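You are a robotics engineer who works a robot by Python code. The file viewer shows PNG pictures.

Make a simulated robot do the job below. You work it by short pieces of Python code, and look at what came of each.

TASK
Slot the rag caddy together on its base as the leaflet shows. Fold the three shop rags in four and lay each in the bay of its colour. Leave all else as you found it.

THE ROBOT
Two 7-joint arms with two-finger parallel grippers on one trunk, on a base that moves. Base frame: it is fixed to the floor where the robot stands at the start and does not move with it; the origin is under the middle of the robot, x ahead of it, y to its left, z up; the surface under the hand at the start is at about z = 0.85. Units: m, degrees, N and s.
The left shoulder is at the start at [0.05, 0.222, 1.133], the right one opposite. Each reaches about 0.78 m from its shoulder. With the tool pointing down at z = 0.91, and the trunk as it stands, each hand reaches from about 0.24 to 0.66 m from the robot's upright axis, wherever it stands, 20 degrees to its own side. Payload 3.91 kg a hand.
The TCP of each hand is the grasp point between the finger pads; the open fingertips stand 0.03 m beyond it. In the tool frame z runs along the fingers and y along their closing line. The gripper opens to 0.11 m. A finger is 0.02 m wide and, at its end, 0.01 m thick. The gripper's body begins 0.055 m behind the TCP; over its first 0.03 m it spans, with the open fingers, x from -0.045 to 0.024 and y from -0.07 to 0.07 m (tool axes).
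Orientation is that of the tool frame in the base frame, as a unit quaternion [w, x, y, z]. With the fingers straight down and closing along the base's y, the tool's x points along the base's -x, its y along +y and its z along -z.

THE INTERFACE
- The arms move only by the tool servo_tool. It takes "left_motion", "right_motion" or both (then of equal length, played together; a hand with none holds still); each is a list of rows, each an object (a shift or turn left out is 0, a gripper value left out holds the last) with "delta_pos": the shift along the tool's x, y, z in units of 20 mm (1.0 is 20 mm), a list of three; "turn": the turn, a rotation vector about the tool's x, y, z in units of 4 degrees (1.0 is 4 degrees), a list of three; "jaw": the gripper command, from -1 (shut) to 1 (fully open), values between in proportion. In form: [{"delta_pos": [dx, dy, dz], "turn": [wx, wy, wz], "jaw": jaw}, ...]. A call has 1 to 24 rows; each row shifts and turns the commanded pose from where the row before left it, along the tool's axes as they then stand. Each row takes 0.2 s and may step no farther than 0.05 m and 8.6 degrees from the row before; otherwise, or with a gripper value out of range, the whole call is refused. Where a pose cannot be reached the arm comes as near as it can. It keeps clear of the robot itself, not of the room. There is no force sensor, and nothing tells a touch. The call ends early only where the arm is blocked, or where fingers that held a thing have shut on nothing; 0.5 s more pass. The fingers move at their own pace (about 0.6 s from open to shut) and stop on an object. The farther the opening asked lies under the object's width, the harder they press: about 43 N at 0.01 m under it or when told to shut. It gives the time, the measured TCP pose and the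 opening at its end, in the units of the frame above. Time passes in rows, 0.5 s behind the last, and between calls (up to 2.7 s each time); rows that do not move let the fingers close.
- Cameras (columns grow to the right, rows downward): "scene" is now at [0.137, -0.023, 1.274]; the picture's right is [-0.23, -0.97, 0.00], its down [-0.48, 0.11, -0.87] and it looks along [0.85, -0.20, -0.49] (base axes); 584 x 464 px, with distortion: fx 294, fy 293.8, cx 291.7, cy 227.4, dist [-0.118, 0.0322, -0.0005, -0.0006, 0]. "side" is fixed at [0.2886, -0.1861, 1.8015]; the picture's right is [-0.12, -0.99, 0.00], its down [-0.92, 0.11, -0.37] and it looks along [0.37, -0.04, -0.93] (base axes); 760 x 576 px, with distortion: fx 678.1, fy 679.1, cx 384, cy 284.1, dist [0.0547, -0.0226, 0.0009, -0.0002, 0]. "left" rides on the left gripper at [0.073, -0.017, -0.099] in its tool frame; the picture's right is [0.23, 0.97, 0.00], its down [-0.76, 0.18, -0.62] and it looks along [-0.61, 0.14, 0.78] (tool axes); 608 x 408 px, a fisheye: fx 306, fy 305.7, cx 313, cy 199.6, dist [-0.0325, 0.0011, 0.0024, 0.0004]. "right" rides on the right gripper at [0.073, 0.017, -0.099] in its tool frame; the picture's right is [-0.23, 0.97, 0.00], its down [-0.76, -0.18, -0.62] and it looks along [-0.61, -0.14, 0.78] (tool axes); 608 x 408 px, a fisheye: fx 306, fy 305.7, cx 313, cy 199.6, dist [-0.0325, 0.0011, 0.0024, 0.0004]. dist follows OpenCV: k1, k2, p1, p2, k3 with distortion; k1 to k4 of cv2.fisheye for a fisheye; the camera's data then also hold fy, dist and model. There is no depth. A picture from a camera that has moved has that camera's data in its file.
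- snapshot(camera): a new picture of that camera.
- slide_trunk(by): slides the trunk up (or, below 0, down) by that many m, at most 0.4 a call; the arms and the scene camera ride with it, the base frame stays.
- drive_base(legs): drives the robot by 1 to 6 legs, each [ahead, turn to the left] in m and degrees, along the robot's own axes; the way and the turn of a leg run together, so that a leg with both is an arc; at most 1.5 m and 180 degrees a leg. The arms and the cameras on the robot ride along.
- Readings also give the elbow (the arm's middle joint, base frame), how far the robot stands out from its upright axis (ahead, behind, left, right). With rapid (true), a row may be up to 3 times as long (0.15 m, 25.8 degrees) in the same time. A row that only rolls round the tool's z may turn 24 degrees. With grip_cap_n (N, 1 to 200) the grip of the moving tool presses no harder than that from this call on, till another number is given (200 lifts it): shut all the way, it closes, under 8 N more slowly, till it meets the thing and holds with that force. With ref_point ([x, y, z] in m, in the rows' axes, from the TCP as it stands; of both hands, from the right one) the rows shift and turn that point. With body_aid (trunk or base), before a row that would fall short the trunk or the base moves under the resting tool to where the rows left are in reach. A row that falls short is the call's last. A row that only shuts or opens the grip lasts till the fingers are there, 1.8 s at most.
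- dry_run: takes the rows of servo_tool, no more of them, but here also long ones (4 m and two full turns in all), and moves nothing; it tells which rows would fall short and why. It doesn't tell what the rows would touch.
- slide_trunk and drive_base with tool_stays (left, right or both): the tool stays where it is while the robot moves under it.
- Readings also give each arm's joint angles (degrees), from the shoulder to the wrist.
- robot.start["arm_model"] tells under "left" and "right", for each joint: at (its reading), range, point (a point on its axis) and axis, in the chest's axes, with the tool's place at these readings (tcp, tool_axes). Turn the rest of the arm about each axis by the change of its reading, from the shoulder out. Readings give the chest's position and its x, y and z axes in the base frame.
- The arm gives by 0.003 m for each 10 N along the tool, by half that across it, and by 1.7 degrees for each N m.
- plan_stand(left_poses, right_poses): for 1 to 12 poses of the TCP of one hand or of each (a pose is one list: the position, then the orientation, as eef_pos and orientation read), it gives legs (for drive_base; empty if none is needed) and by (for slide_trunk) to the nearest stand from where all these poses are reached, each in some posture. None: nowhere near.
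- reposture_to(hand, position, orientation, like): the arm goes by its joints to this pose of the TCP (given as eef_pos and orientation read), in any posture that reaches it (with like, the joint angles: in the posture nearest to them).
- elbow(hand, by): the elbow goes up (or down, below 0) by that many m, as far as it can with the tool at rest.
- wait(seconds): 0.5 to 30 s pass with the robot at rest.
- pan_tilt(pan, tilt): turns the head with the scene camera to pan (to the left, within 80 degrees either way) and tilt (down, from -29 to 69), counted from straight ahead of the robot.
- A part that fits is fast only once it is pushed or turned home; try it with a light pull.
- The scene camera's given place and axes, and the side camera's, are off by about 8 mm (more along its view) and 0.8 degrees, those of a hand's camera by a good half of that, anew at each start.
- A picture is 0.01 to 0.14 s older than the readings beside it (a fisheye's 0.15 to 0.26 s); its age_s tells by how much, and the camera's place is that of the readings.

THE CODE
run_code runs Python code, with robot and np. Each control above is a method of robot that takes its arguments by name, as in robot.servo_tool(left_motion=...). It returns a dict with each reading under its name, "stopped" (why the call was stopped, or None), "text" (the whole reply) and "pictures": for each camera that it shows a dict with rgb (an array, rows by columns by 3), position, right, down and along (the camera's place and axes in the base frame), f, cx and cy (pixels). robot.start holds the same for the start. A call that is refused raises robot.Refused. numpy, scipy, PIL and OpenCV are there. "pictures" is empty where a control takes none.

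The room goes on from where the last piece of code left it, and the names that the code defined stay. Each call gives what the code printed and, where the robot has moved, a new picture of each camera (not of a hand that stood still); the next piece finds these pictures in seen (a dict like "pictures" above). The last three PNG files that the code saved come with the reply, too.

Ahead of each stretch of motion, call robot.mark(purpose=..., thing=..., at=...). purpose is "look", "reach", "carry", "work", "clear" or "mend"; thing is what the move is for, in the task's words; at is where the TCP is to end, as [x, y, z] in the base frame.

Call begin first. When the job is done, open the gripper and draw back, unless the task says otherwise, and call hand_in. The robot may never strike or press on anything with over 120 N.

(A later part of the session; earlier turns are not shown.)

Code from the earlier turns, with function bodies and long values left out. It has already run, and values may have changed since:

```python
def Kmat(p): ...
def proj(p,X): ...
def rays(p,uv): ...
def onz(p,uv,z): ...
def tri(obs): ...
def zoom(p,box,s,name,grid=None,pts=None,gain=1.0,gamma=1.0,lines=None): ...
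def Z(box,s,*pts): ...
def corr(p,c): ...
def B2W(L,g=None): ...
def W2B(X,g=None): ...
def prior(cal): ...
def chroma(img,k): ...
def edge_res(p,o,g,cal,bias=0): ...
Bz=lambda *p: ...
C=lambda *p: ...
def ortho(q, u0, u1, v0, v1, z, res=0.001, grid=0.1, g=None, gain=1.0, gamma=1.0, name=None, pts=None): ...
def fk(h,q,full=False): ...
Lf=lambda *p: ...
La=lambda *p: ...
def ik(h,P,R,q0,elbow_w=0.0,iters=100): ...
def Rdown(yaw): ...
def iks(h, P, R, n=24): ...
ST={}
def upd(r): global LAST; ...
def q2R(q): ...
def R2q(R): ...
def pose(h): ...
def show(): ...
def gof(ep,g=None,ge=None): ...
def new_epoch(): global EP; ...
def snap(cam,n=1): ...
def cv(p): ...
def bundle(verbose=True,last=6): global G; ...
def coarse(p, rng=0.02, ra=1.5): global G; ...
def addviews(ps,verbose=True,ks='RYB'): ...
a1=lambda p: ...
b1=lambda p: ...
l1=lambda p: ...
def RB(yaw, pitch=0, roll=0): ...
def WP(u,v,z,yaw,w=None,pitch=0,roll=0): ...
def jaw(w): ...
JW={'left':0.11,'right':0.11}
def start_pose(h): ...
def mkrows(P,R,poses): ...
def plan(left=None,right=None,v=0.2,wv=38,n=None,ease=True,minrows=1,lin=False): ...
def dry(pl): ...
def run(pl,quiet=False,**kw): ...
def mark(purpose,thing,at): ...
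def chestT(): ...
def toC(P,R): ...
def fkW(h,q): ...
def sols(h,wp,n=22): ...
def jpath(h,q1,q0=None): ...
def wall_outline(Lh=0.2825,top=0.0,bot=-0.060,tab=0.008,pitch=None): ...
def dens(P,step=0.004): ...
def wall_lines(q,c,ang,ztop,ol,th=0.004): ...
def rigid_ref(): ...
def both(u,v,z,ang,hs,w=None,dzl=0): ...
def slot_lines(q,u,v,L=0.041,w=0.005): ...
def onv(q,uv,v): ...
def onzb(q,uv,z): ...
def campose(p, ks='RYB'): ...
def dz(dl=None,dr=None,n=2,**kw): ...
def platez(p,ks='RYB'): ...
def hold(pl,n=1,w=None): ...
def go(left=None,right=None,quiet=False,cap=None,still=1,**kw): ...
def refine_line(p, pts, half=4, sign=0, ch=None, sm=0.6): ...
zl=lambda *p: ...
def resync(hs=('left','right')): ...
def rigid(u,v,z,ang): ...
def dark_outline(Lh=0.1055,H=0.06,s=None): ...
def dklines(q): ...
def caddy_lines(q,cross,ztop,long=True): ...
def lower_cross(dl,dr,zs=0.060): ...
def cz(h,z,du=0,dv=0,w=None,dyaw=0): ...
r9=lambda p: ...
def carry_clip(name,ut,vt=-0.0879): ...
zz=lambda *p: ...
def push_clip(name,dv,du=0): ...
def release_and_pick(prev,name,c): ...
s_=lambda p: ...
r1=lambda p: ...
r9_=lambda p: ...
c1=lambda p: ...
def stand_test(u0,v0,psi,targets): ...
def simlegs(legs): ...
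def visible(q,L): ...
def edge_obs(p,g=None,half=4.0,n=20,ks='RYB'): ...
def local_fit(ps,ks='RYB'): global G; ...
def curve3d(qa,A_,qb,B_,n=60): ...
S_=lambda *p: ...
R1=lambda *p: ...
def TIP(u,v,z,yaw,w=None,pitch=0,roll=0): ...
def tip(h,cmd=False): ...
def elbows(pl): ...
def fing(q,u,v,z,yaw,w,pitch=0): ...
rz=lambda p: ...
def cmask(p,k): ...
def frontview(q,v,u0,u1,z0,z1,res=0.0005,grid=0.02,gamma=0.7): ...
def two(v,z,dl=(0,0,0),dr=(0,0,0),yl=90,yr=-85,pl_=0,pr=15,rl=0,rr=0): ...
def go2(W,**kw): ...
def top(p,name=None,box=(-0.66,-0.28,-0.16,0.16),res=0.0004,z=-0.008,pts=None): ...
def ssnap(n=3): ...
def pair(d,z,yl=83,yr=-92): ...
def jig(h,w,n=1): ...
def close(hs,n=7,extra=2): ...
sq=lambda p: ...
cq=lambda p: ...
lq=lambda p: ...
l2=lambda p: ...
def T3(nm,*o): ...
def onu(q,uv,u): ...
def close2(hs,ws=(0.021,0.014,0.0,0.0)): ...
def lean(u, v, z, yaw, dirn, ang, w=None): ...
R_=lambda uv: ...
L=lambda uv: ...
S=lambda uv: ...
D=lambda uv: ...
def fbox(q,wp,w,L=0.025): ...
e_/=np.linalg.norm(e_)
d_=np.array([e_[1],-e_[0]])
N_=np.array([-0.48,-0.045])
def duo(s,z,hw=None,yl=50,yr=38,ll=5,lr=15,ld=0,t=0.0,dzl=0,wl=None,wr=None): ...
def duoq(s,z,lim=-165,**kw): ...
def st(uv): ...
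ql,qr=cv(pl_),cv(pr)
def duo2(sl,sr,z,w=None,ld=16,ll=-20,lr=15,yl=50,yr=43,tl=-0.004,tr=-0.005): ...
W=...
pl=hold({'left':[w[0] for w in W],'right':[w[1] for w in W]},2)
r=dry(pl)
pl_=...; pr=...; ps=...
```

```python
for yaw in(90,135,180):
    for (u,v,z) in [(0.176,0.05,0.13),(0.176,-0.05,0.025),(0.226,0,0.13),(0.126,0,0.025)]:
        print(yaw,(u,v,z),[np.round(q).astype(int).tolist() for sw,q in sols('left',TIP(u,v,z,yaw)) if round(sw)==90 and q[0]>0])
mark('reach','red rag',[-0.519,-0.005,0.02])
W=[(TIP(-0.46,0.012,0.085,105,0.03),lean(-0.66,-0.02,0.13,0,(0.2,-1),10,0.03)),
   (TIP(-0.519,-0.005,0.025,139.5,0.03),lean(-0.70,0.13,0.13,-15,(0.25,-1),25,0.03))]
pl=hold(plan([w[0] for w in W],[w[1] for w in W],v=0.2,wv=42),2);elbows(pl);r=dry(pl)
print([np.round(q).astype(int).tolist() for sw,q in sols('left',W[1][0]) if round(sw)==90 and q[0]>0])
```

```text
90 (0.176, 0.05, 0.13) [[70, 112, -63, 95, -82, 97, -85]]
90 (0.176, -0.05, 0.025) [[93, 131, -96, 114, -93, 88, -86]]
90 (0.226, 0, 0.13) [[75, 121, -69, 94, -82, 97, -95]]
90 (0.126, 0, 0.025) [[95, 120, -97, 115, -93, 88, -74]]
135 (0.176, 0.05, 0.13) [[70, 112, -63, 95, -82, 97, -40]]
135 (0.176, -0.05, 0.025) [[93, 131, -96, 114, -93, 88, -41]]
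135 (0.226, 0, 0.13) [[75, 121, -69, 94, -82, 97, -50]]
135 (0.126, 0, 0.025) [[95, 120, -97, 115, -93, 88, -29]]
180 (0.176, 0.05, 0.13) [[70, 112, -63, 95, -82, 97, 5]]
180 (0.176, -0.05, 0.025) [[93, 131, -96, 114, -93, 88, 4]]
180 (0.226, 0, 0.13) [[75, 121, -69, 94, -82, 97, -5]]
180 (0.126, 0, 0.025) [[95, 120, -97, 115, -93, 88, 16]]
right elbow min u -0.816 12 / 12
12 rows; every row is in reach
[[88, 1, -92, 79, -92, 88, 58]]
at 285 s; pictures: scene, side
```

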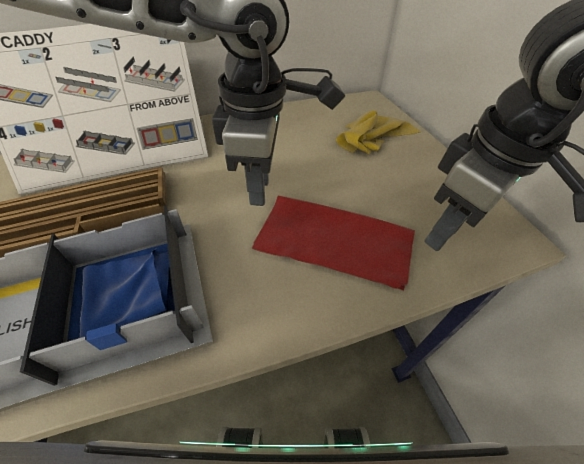

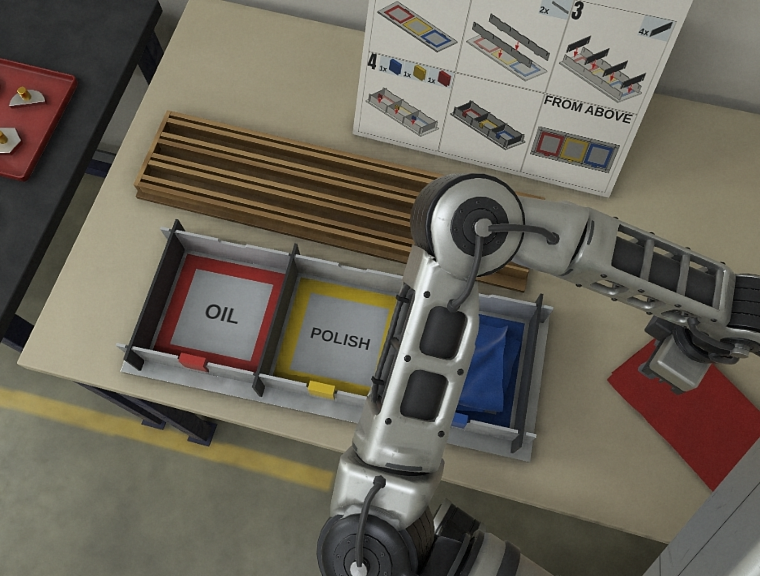

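```python
W=[(TIP(-0.455,0.012,0.085,103,0.03),lean(-0.705,-0.03,0.13,-2,(0.2,-1),8,0.03)),
   (TIP(-0.519,-0.005,0.025,139.5,0.03),lean(-0.745,0.13,0.13,-18,(0.25,-1),24,0.03))]
if go2(W,v=0.2,wv=42,still=2):
    ps=ssnap(3);pl_=snap('left',3);pr=snap('right',4);Py=dict(scene=ps,right=pr)
    top(pl_,'b.png',box=(-0.72,-0.32,-0.20,0.20),res=0.0004,z=-0.007,pts=[(-0.519,-0.005)])
    zoom(pr,(130,0,480,260),4,'a.png',gamma=0.9)
```

```text
right elbow min u -0.818 12 / 12
12 rows; every row is in reach
left B [-0.5188 -0.0058  0.0553] err mm [ 0.2 -0.8  0.3] rot(tool) [-0.11 -0.2   0.23] w 0.03 q [112, -7, -124, 79, -57, 62, 50] t 288.0
right B [-0.7426  0.1177  0.1571] err mm [-0.5 -0.5 -0.4] rot(tool) [-0.37 -0.08  0.26] w 0.0306 q [104, 37, -102, 72, -90, 69, -147] t 288.0
at 288 s; pictures: scene, right, left, side, b.png, a.png
```

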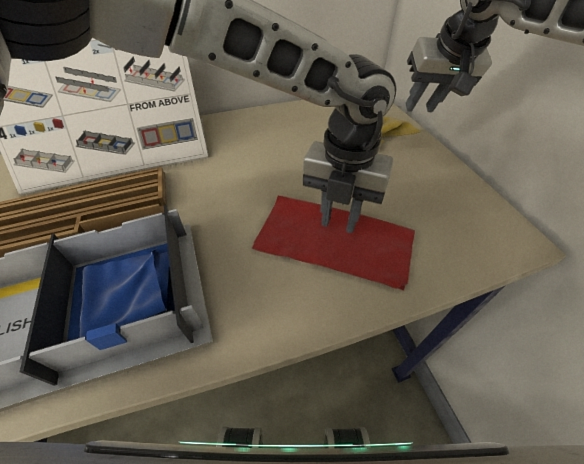

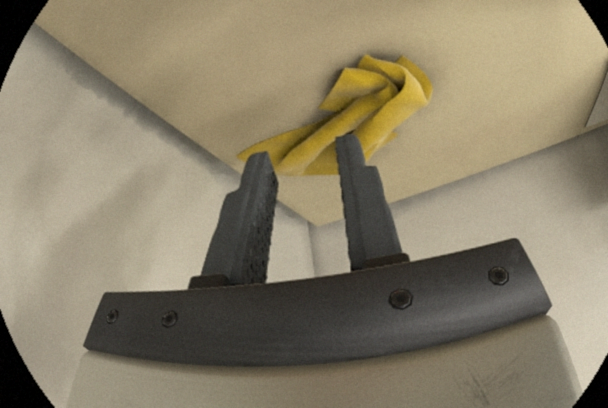

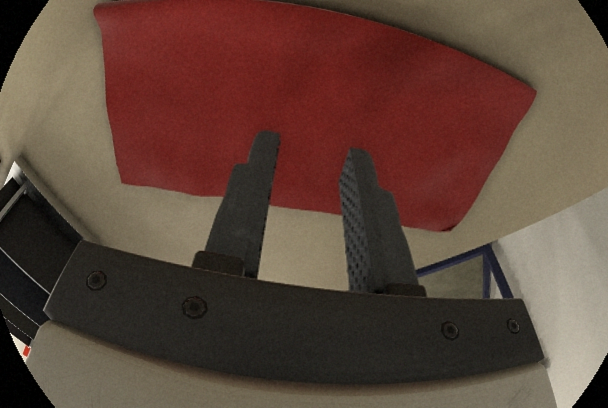

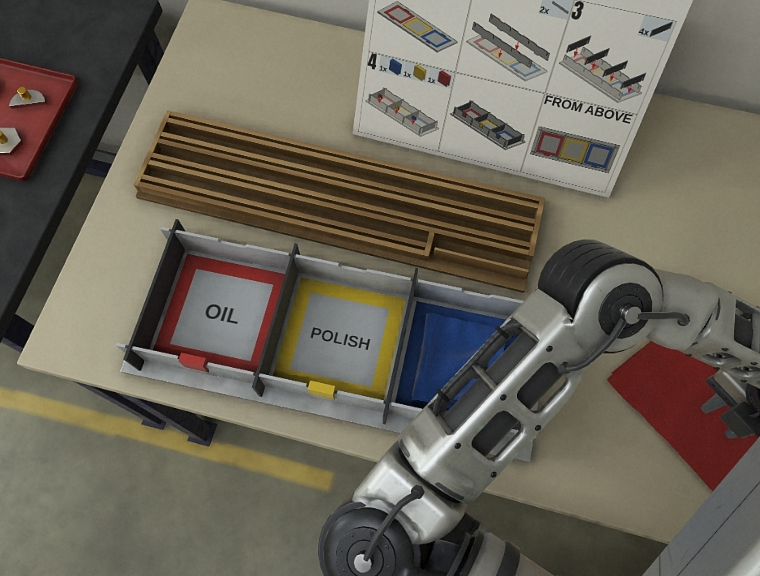

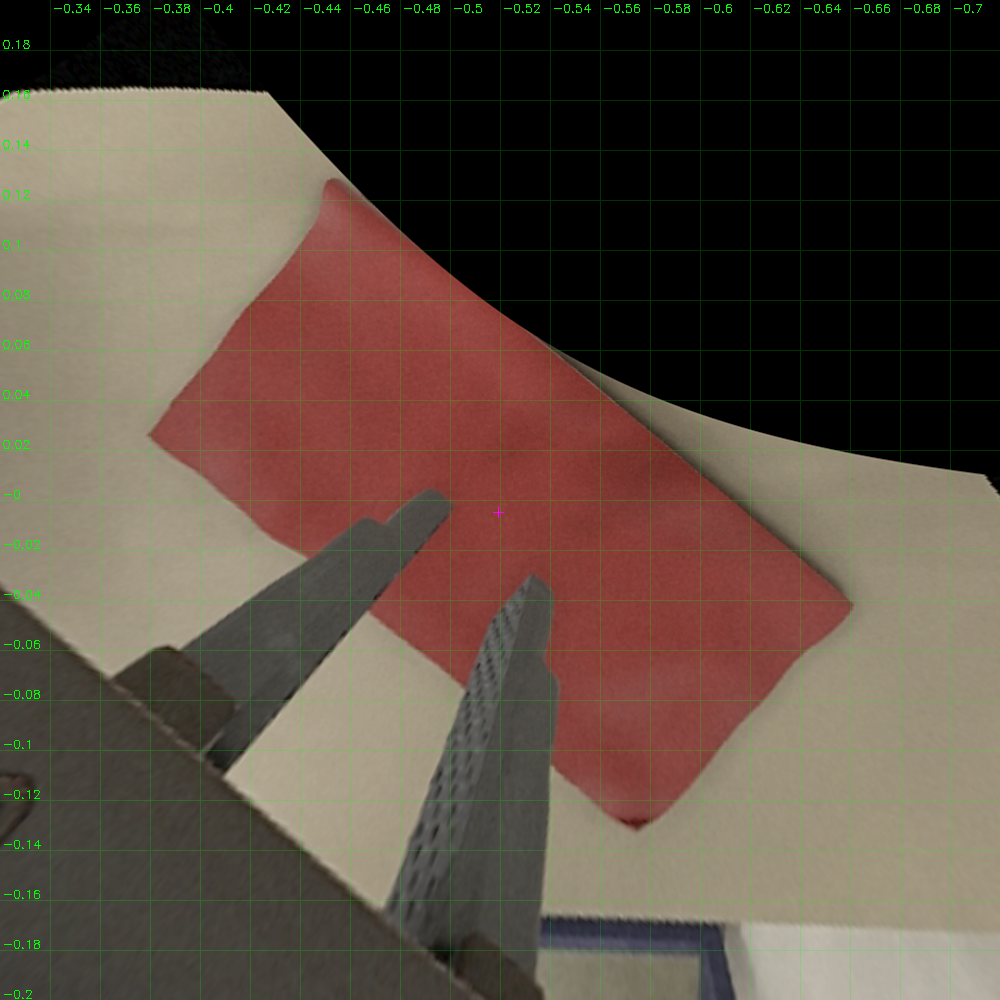

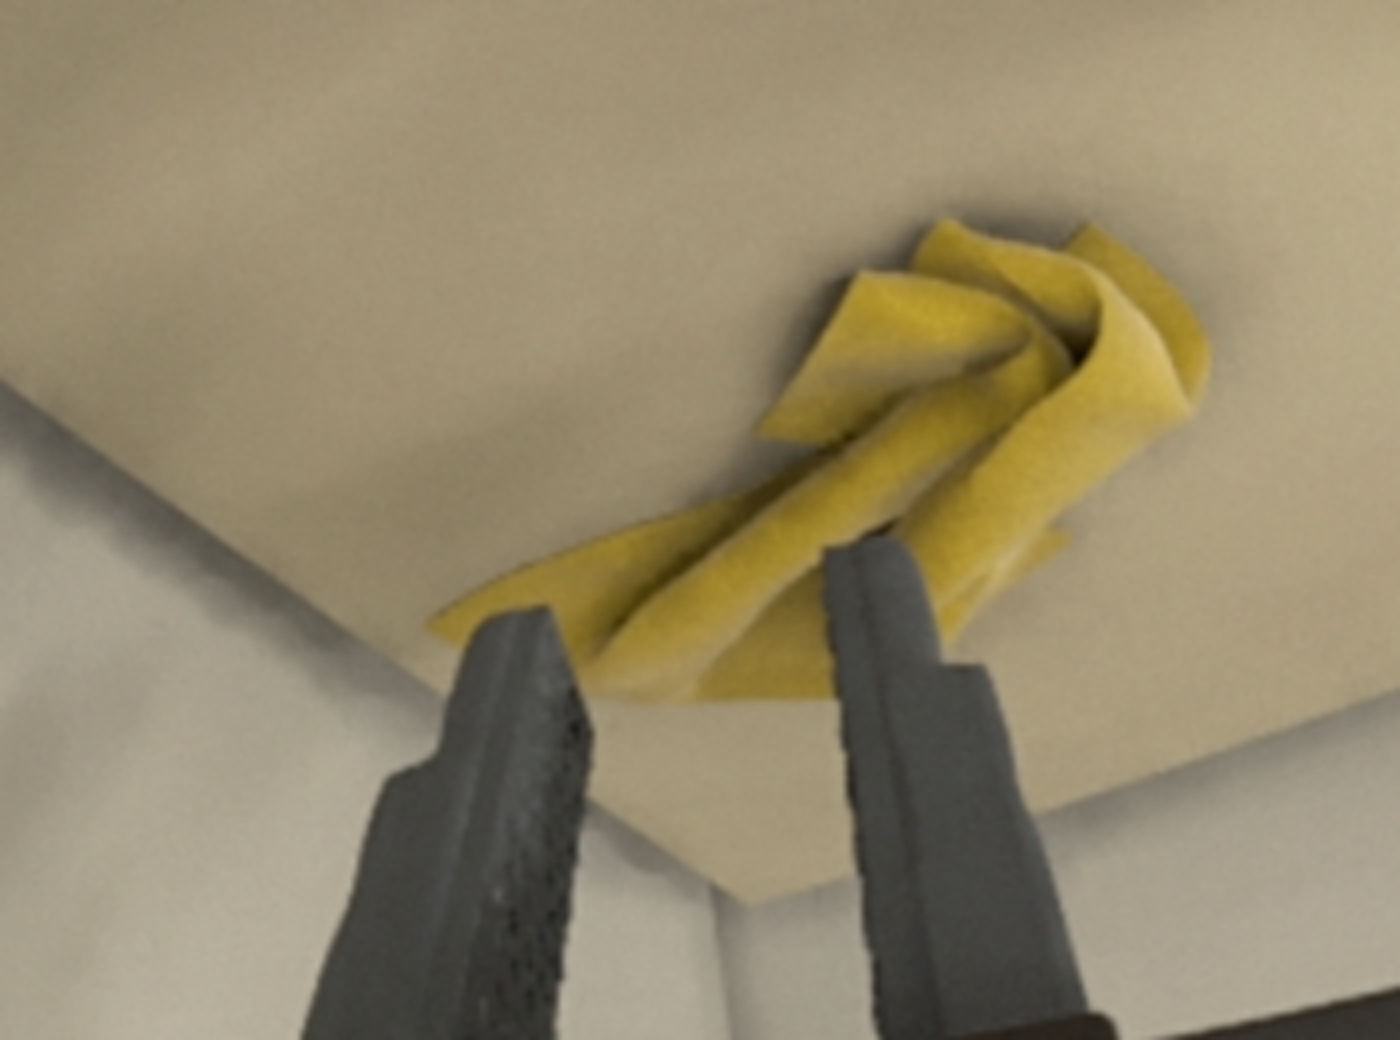

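```python
go(left=[TIP(-0.5183,-0.0040,-0.0118,140,0.033)],v=0.06,still=1)
print(tip('left'))
close2(['left'],ws=(0.026,0.020,0.014,0.0))
pl_=snap('left',2);ps=ssnap(2)
top(pl_,'b.png',box=(-0.72,-0.32,-0.20,0.20),res=0.0004,z=-0.007)
zoom(ps,(230,150,450,310),5,'a.png',gamma=0.7);
```

```text
left B [-0.5186 -0.0048  0.0196] err mm [-0.3 -0.8  1.4] rot(tool) [-0.21 -0.14  0.06] w 0.0327 q [107, -7, -124, 77, -62, 60, 53] t 289.2
  chest tilt 0.0003 0.0
[-0.51860404 -0.00493874 -0.01044526]
left B [-0.5186 -0.0047  0.0196] err mm [-0.3 -0.7  1.4] rot(tool) [ 0.1  -0.06 -0.1 ] w 0.0018 q [107, -8, -124, 77, -62, 61, 53] t 291.2
[('left', [-0.5186, -0.0047, -0.0104])] took 2.0
at 291 s; pictures: scene, left, side, b.png, a.png
```

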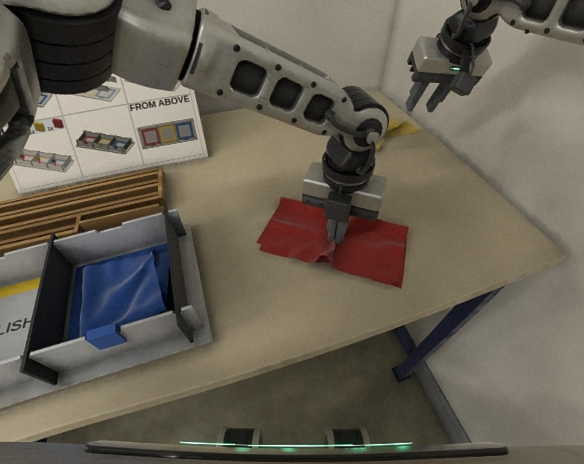

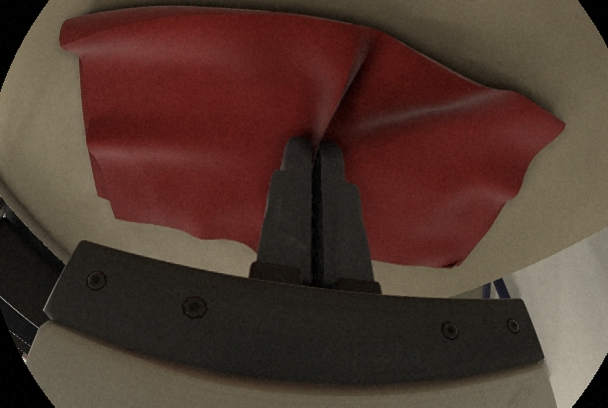

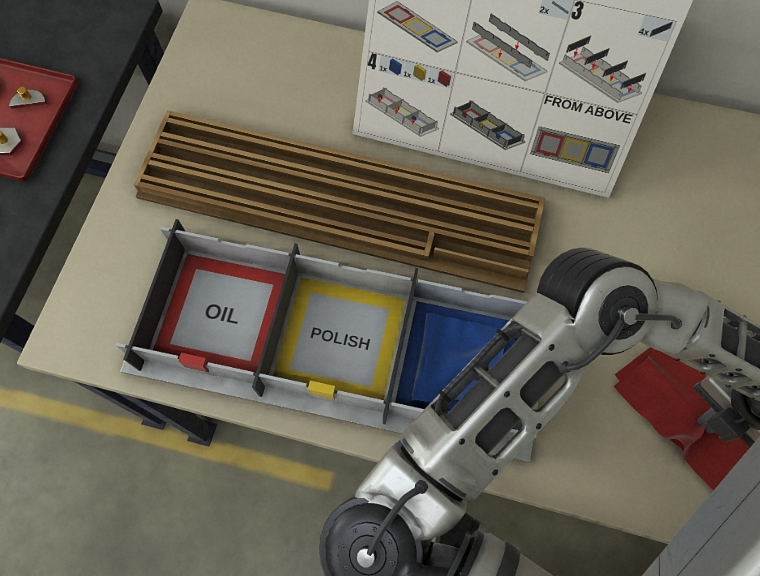

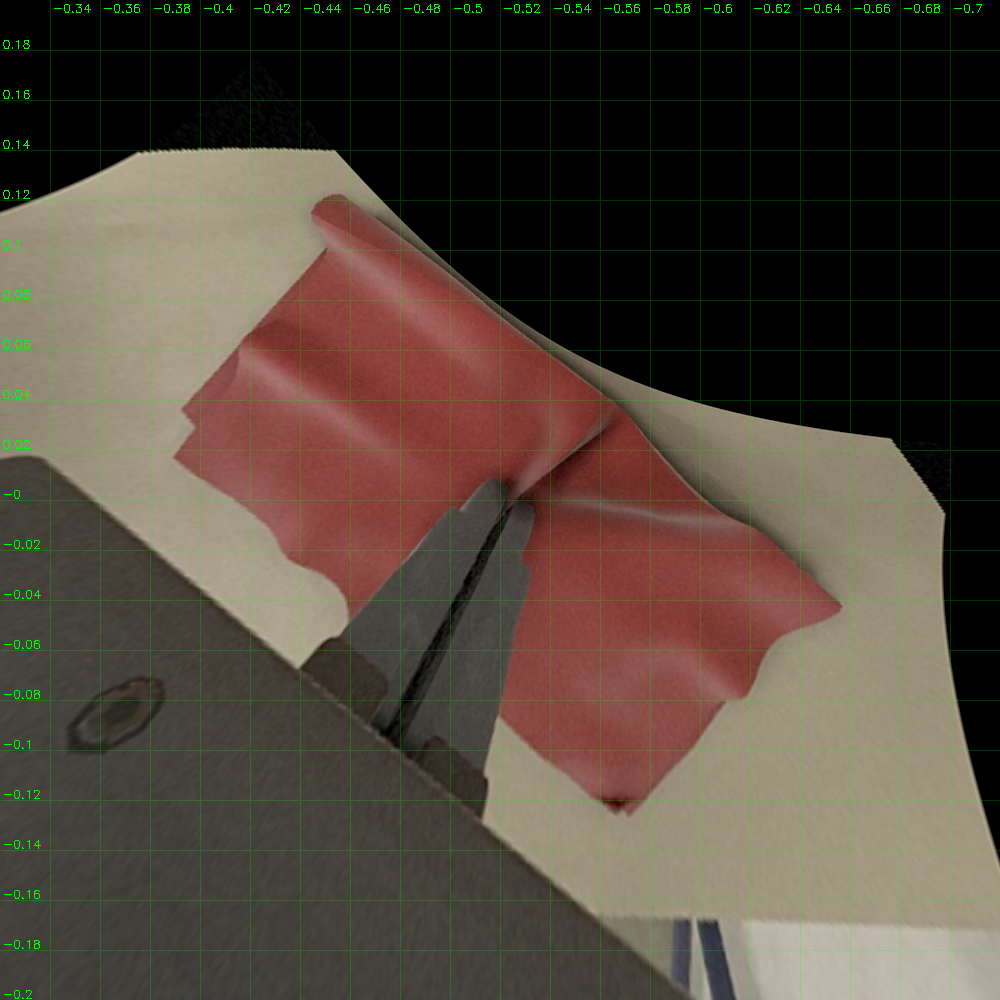

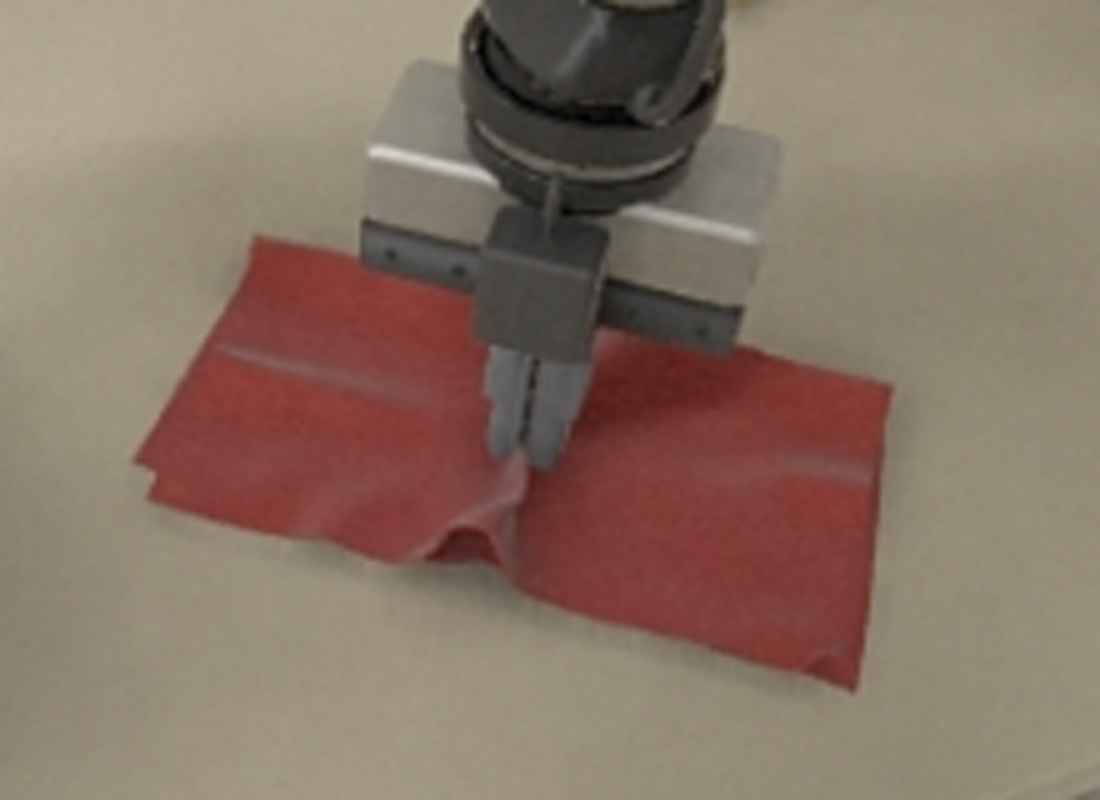

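```python
mark('mend','red rag',[-0.60,-0.07,0.05])
close2(['left'],ws=(0.014,0.024,0.034))
go(left=[TIP(-0.53,-0.014,0.025,140,0.034),TIP(-0.607,-0.076,0.028,140,0.026)],v=0.13,still=2)
pl_=snap('left',3);ps=ssnap(3)
top(pl_,'b.png',box=(-0.72,-0.32,-0.20,0.20),res=0.0004,z=-0.008)
zoom(ps,(230,150,450,310),5,'a.png',gamma=0.7);
```

```text
left B [-0.5184 -0.0046  0.0196] err mm [-0.1 -0.6  1.4] rot(tool) [ 0.   0.  -0.2] w 0.0336 q [107, -8, -124, 78, -62, 60, 53] t 292.6
[('left', [-0.5184, -0.0046, -0.0104])] took 1.4
left B [-0.6065 -0.0768  0.0583] err mm [ 0.5 -0.8  0.3] rot(tool) [-0.01 -0.26 -0.2 ] w 0.0258 q [103, -23, -112, 60, -64, 74, 58] t 294.6
  chest tilt 0.0 0.0
at 295 s; pictures: scene, left, side, b.png, a.png
```

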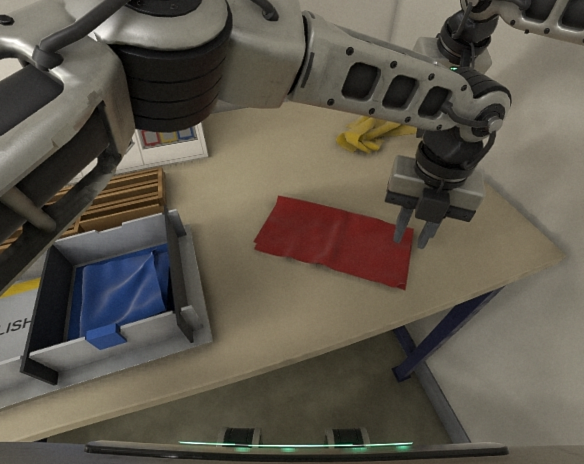

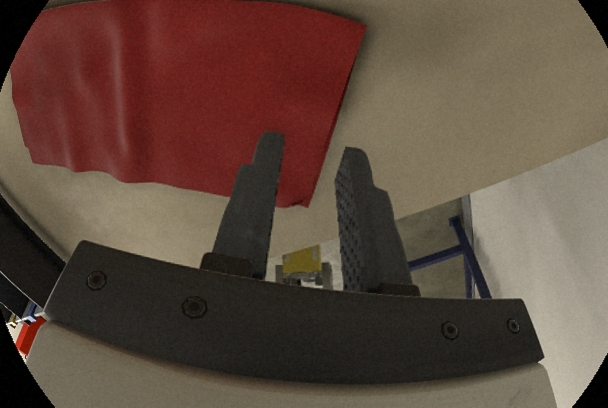

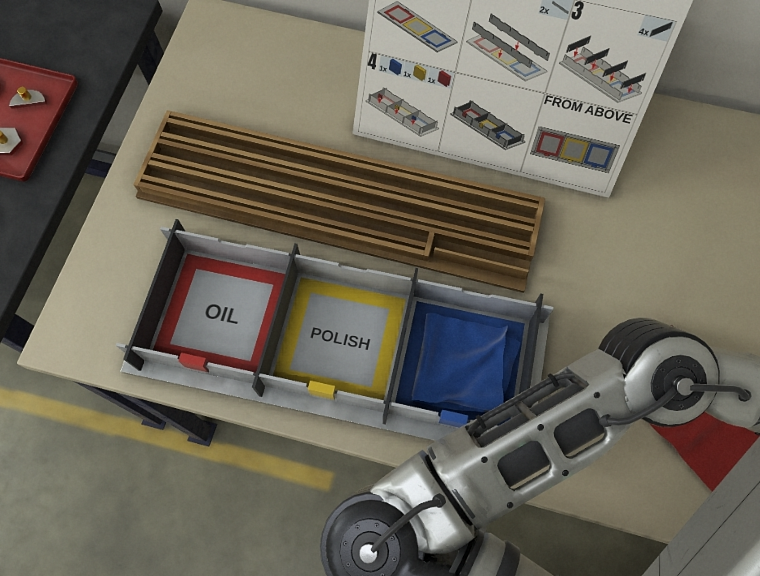

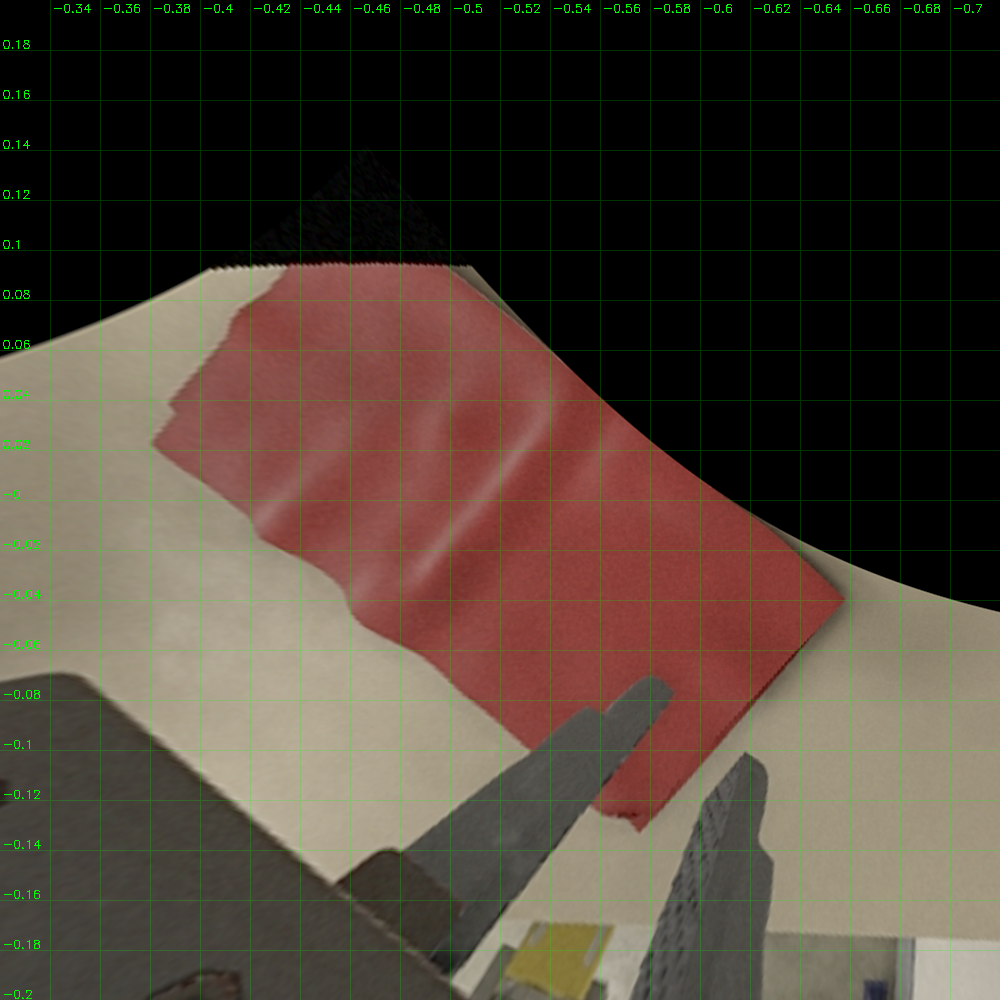

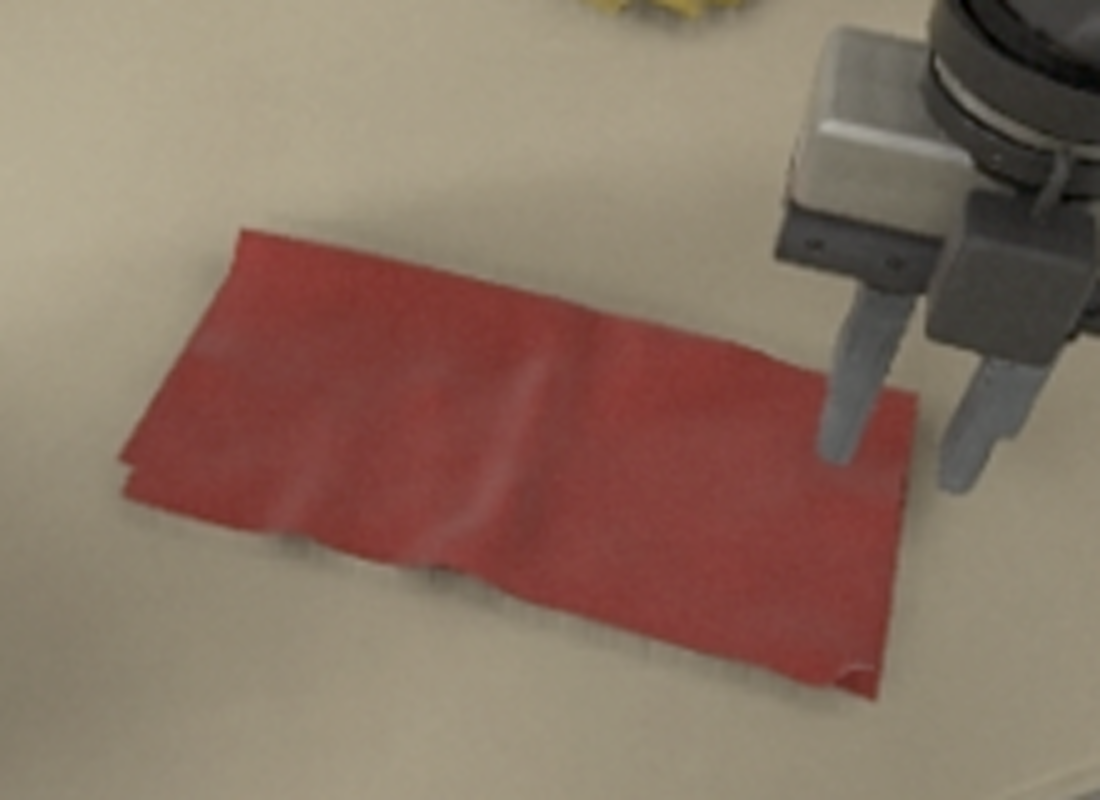

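```python
def scoop(h,dirn,ws=(0.021,0.016,0.012,0.0),wend=0.003):
    # close so that the finger on the side dirn (u,v) stays where it is
    P,R=start_pose(h);w0=JW[h];d=B2W([dirn[0],dirn[1],0])[0]-B2W([0,0,0])[0];d/=np.linalg.norm(d)
    wa=[max(w,wend) for w in ws];pos=[P+d*(w0-w)/2 for w in wa]
    pos=pos+[pos[-1]+np.array([0,0,0.0003])];wj=[w0]+list(ws)
    t0=ST['t'];r=run({h:[(p_,R,w) for p_,w in zip(pos,wj)]});print(tip(h).round(4),'took',round(ST['t']-t0,1));return r
mark('reach','red rag',[-0.609,-0.08,0.02])
pl=hold(plan(left=[lean(-0.6092,-0.079,-0.0122,139,-e_,1.5,0.026)],v=0.07),1);r=dry(pl)
if 'short' not in r['text']:
    run(pl);print(tip('left'))
    p0=snap('left',1)
    scoop('left',e_)
    pl_=snap('left',2);ps=ssnap(2)
    zoom(p0,(180,0,460,280),3,'c.png',gamma=0.7);zoom(pl_,(180,0,460,280),4,'b.png',gamma=0.7)
    zoom(ps,(330,190,450,310),7,'a.png',gamma=0.7)
```

```text
5 rows; every row is in reach
left B [-0.6093 -0.0797  0.0193] err mm [ 0.5 -0.2  1.5] rot(tool) [-0.14 -0.36 -0.43] w 0.0258 q [90, -23, -104, 56, -82, 79, 59] t 295.8
[-0.60866212 -0.07940634 -0.01073638]
left B [-0.6013 -0.0733  0.0197] err mm [-0.3 -1.1  1.6] rot(tool) [-0.12 -0.1   0.24] w 0.0018 q [91, -21, -105, 59, -82, 79, 59] t 297.6
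[-0.6007 -0.0729 -0.0103] took 1.8
at 298 s; pictures: scene, left, side, c.png, b.png, a.png
```

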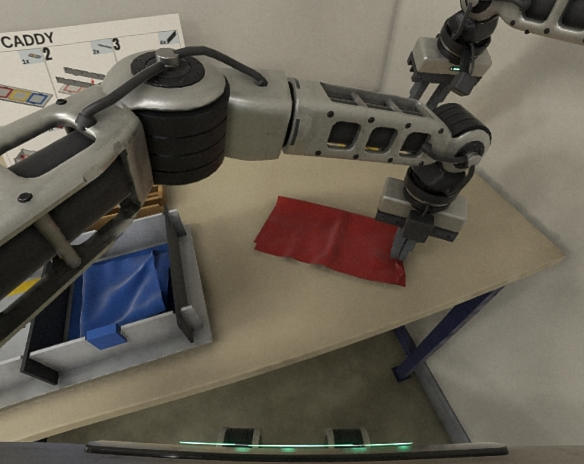

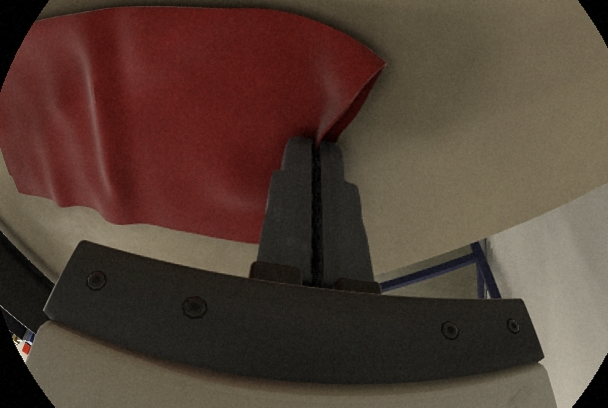

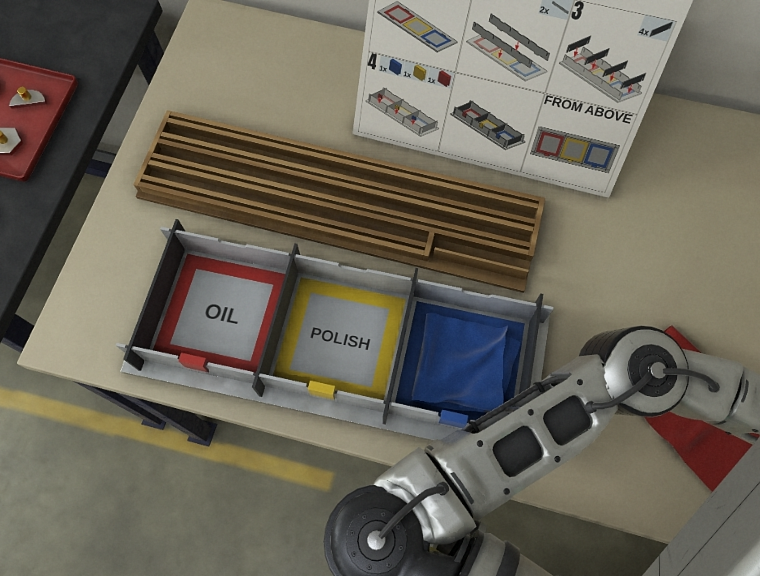

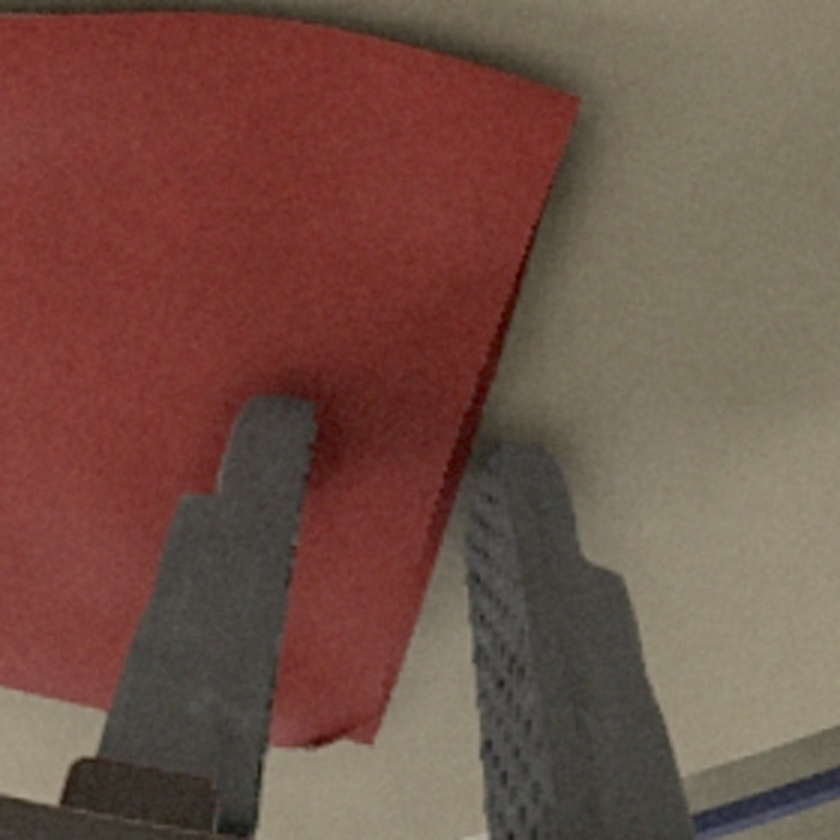

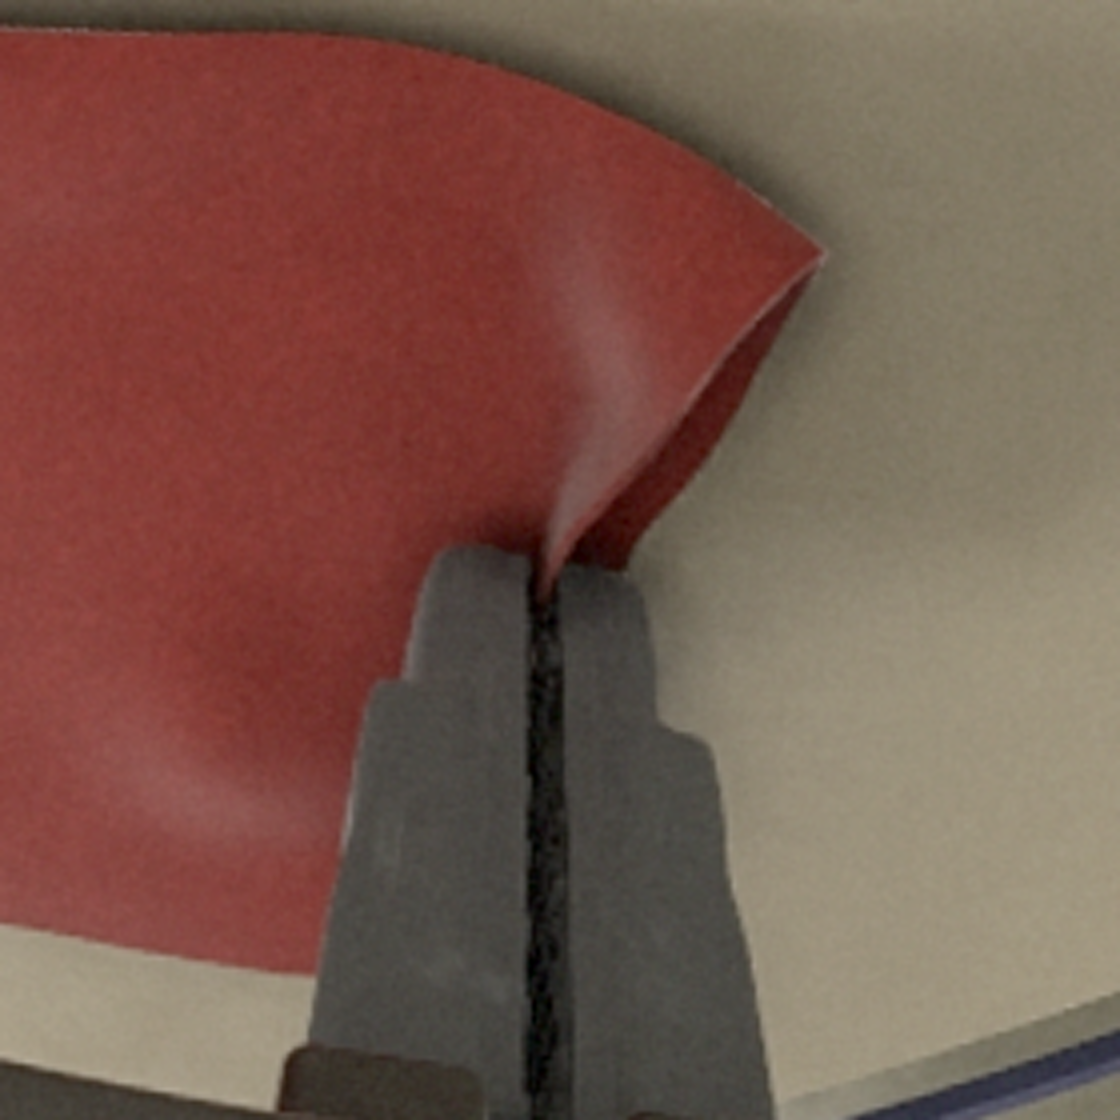

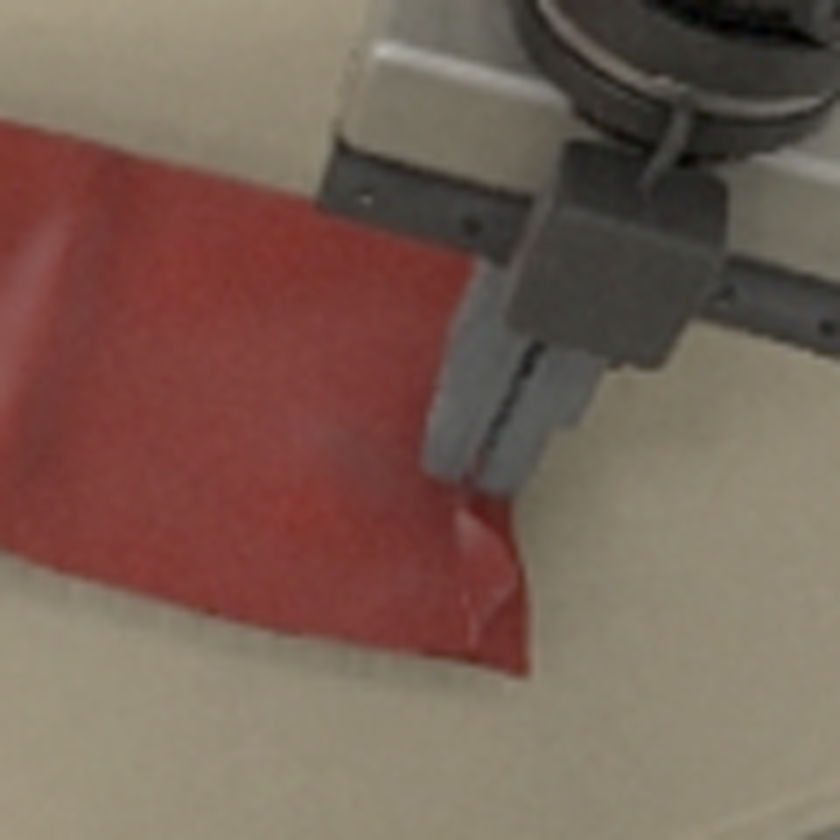

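```python
mark('mend','red rag',[-0.519,-0.005,0.05])
P,R=start_pose('left');ew=B2W([e_[0],e_[1],0])[0]-B2W([0,0,0])[0]
run({'left':[(P-ew*0.005,R,None),(P-ew*0.009,R,0.014),(P-ew*0.009+[0,0,0.001],R,0.022)]})
go(left=[TIP(-0.60,-0.073,0.018,140,0.03),TIP(-0.55,-0.031,0.03,140,0.06),TIP(-0.5185,-0.0045,0.02,140,0.06)],v=0.13,still=2)
pl_=snap('left',3);ps=ssnap(3)
top(pl_,'b.png',box=(-0.72,-0.32,-0.20,0.20),res=0.0004,z=-0.008,pts=[(-0.5185,-0.005)])
zoom(ps,(230,150,450,310),5,'a.png',gamma=0.7);
```

```text
left B [-0.6078 -0.0784  0.0196] err mm [ 0.  -0.5  0.5] rot(tool) [ 0.03 -0.06  0.24] w 0.0222 q [91, -23, -105, 57, -82, 79, 59] t 298.4
left B [-0.5178 -0.0059  0.0499] err mm [ 0.7 -1.4 -0.1] rot(tool) [ 0.03 -0.41 -0.04] w 0.0603 q [96, 0, -103, 78, -82, 79, 58] t 300.3
  chest tilt 0.0 0.0
at 300 s; pictures: scene, left, side, b.png, a.png
```

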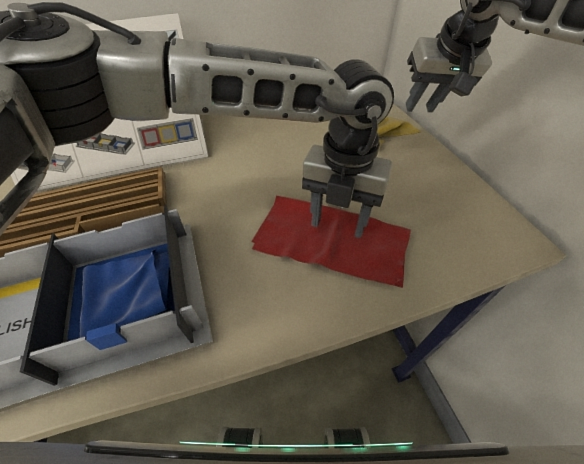

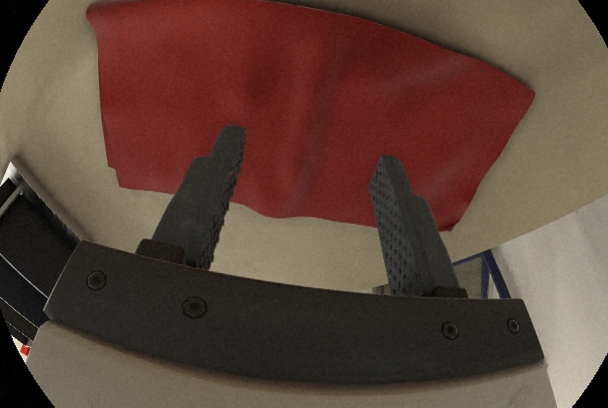

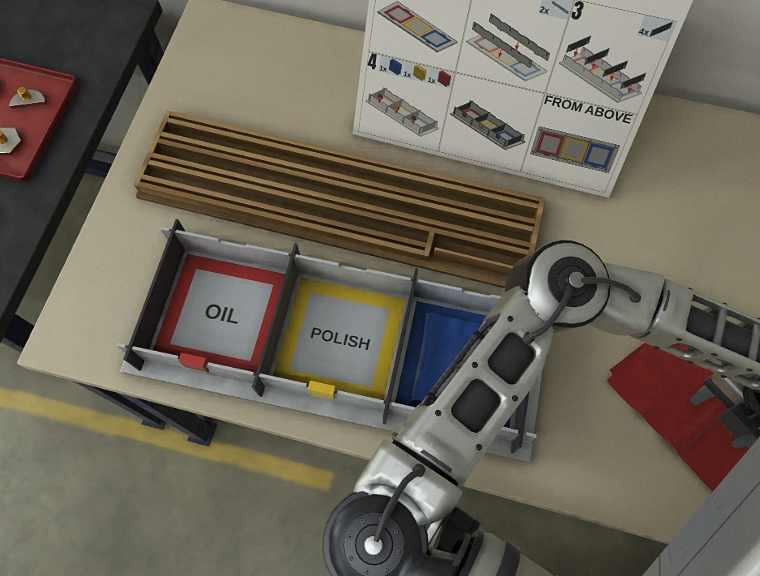

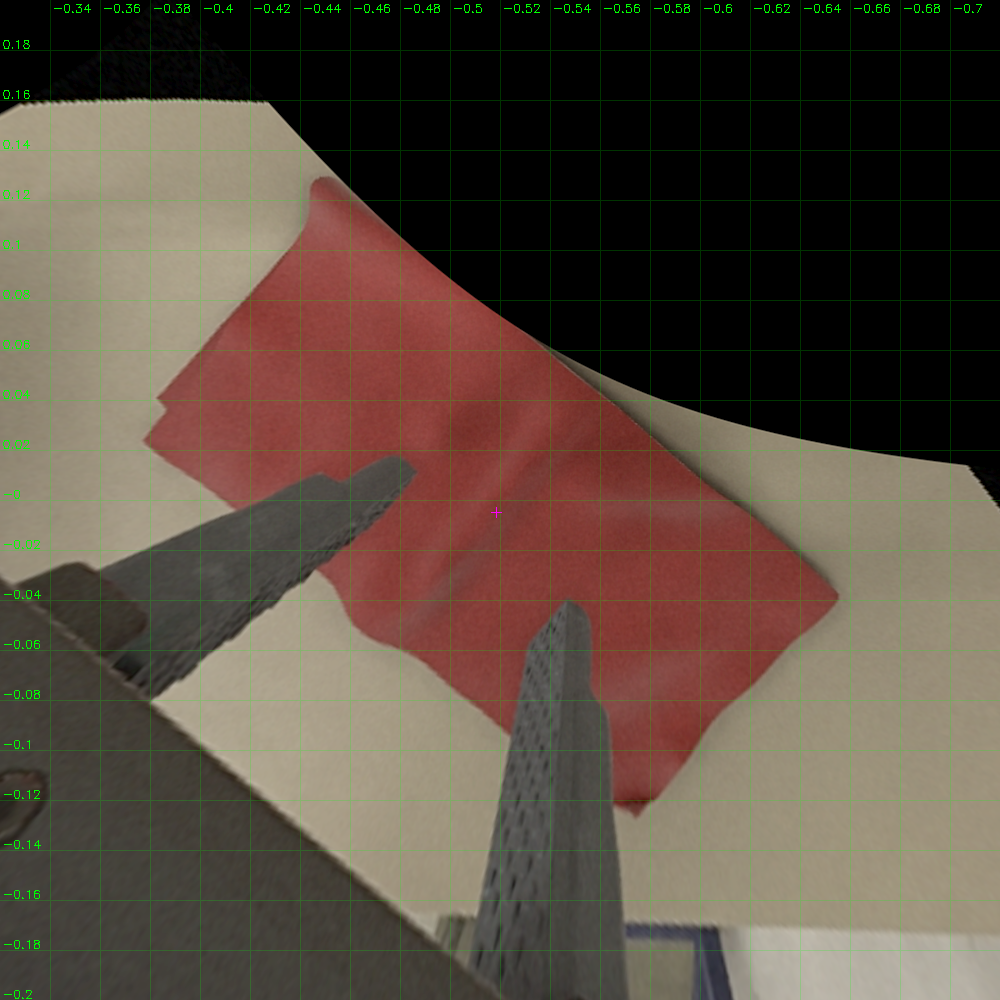

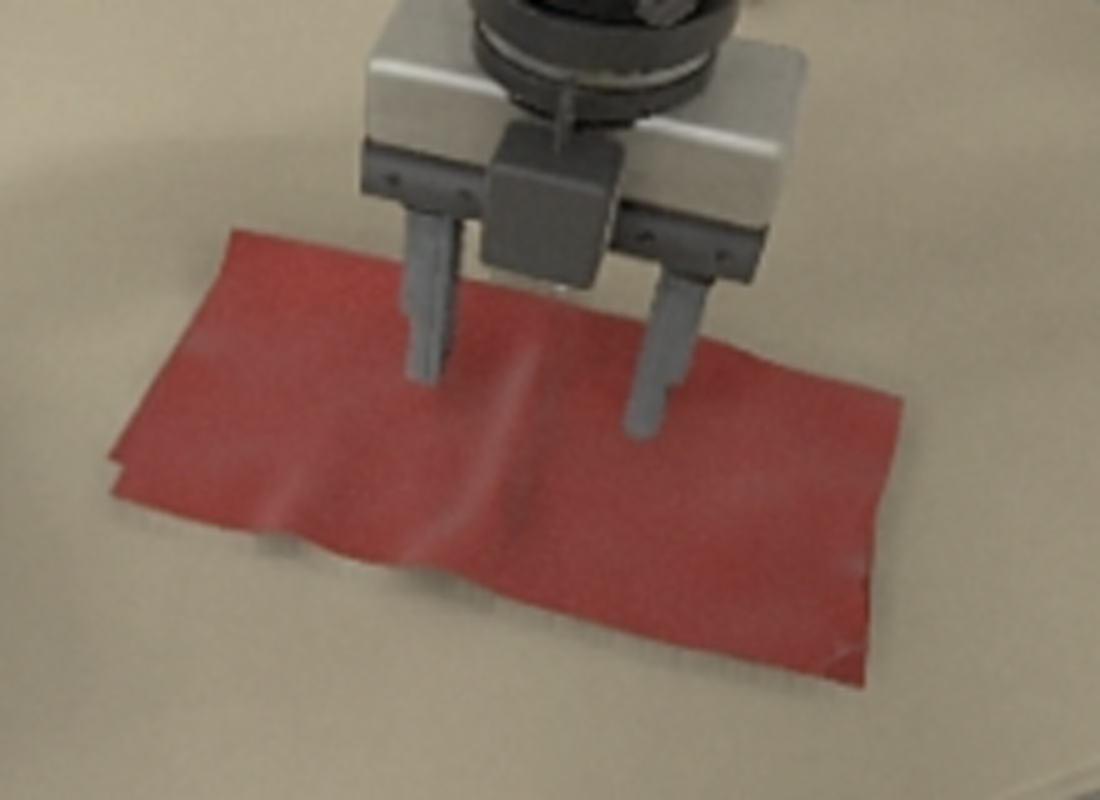

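```python
go(left=[TIP(-0.514,-0.0025,-0.0126,140,0.06)],v=0.06,still=1)
print(tip('left'))
close2(['left'],ws=(0.055,0.05,0.044,0.038,0.032,0.026,0.02,0.014,0.0))
pl_=snap('left',2);ps=ssnap(2)
top(pl_,'b.png',box=(-0.72,-0.32,-0.20,0.20),res=0.0004,z=-0.007)
zoom(ps,(230,150,450,310),5,'a.png',gamma=0.7);
```

```text
left B [-0.5141 -0.0035  0.0195] err mm [-0.1 -1.   2.1] rot(tool) [-0.01 -0.26 -0.1 ] w 0.0603 q [93, 0, -105, 78, -84, 76, 58] t 301.4
  chest tilt 0.0005 -0.0001
[-0.51401376 -0.00360275 -0.01054526]
left B [-0.5141 -0.0029  0.0195] err mm [-0.1 -0.4  2.1] rot(tool) [-0.07 -0.36 -0.2 ] w 0.0027 q [92, 0, -105, 78, -84, 76, 58] t 328.7
[('left', [-0.514, -0.003, -0.0105])] took 27.3
at 329 s; pictures: scene, left, side, b.png, a.png
```

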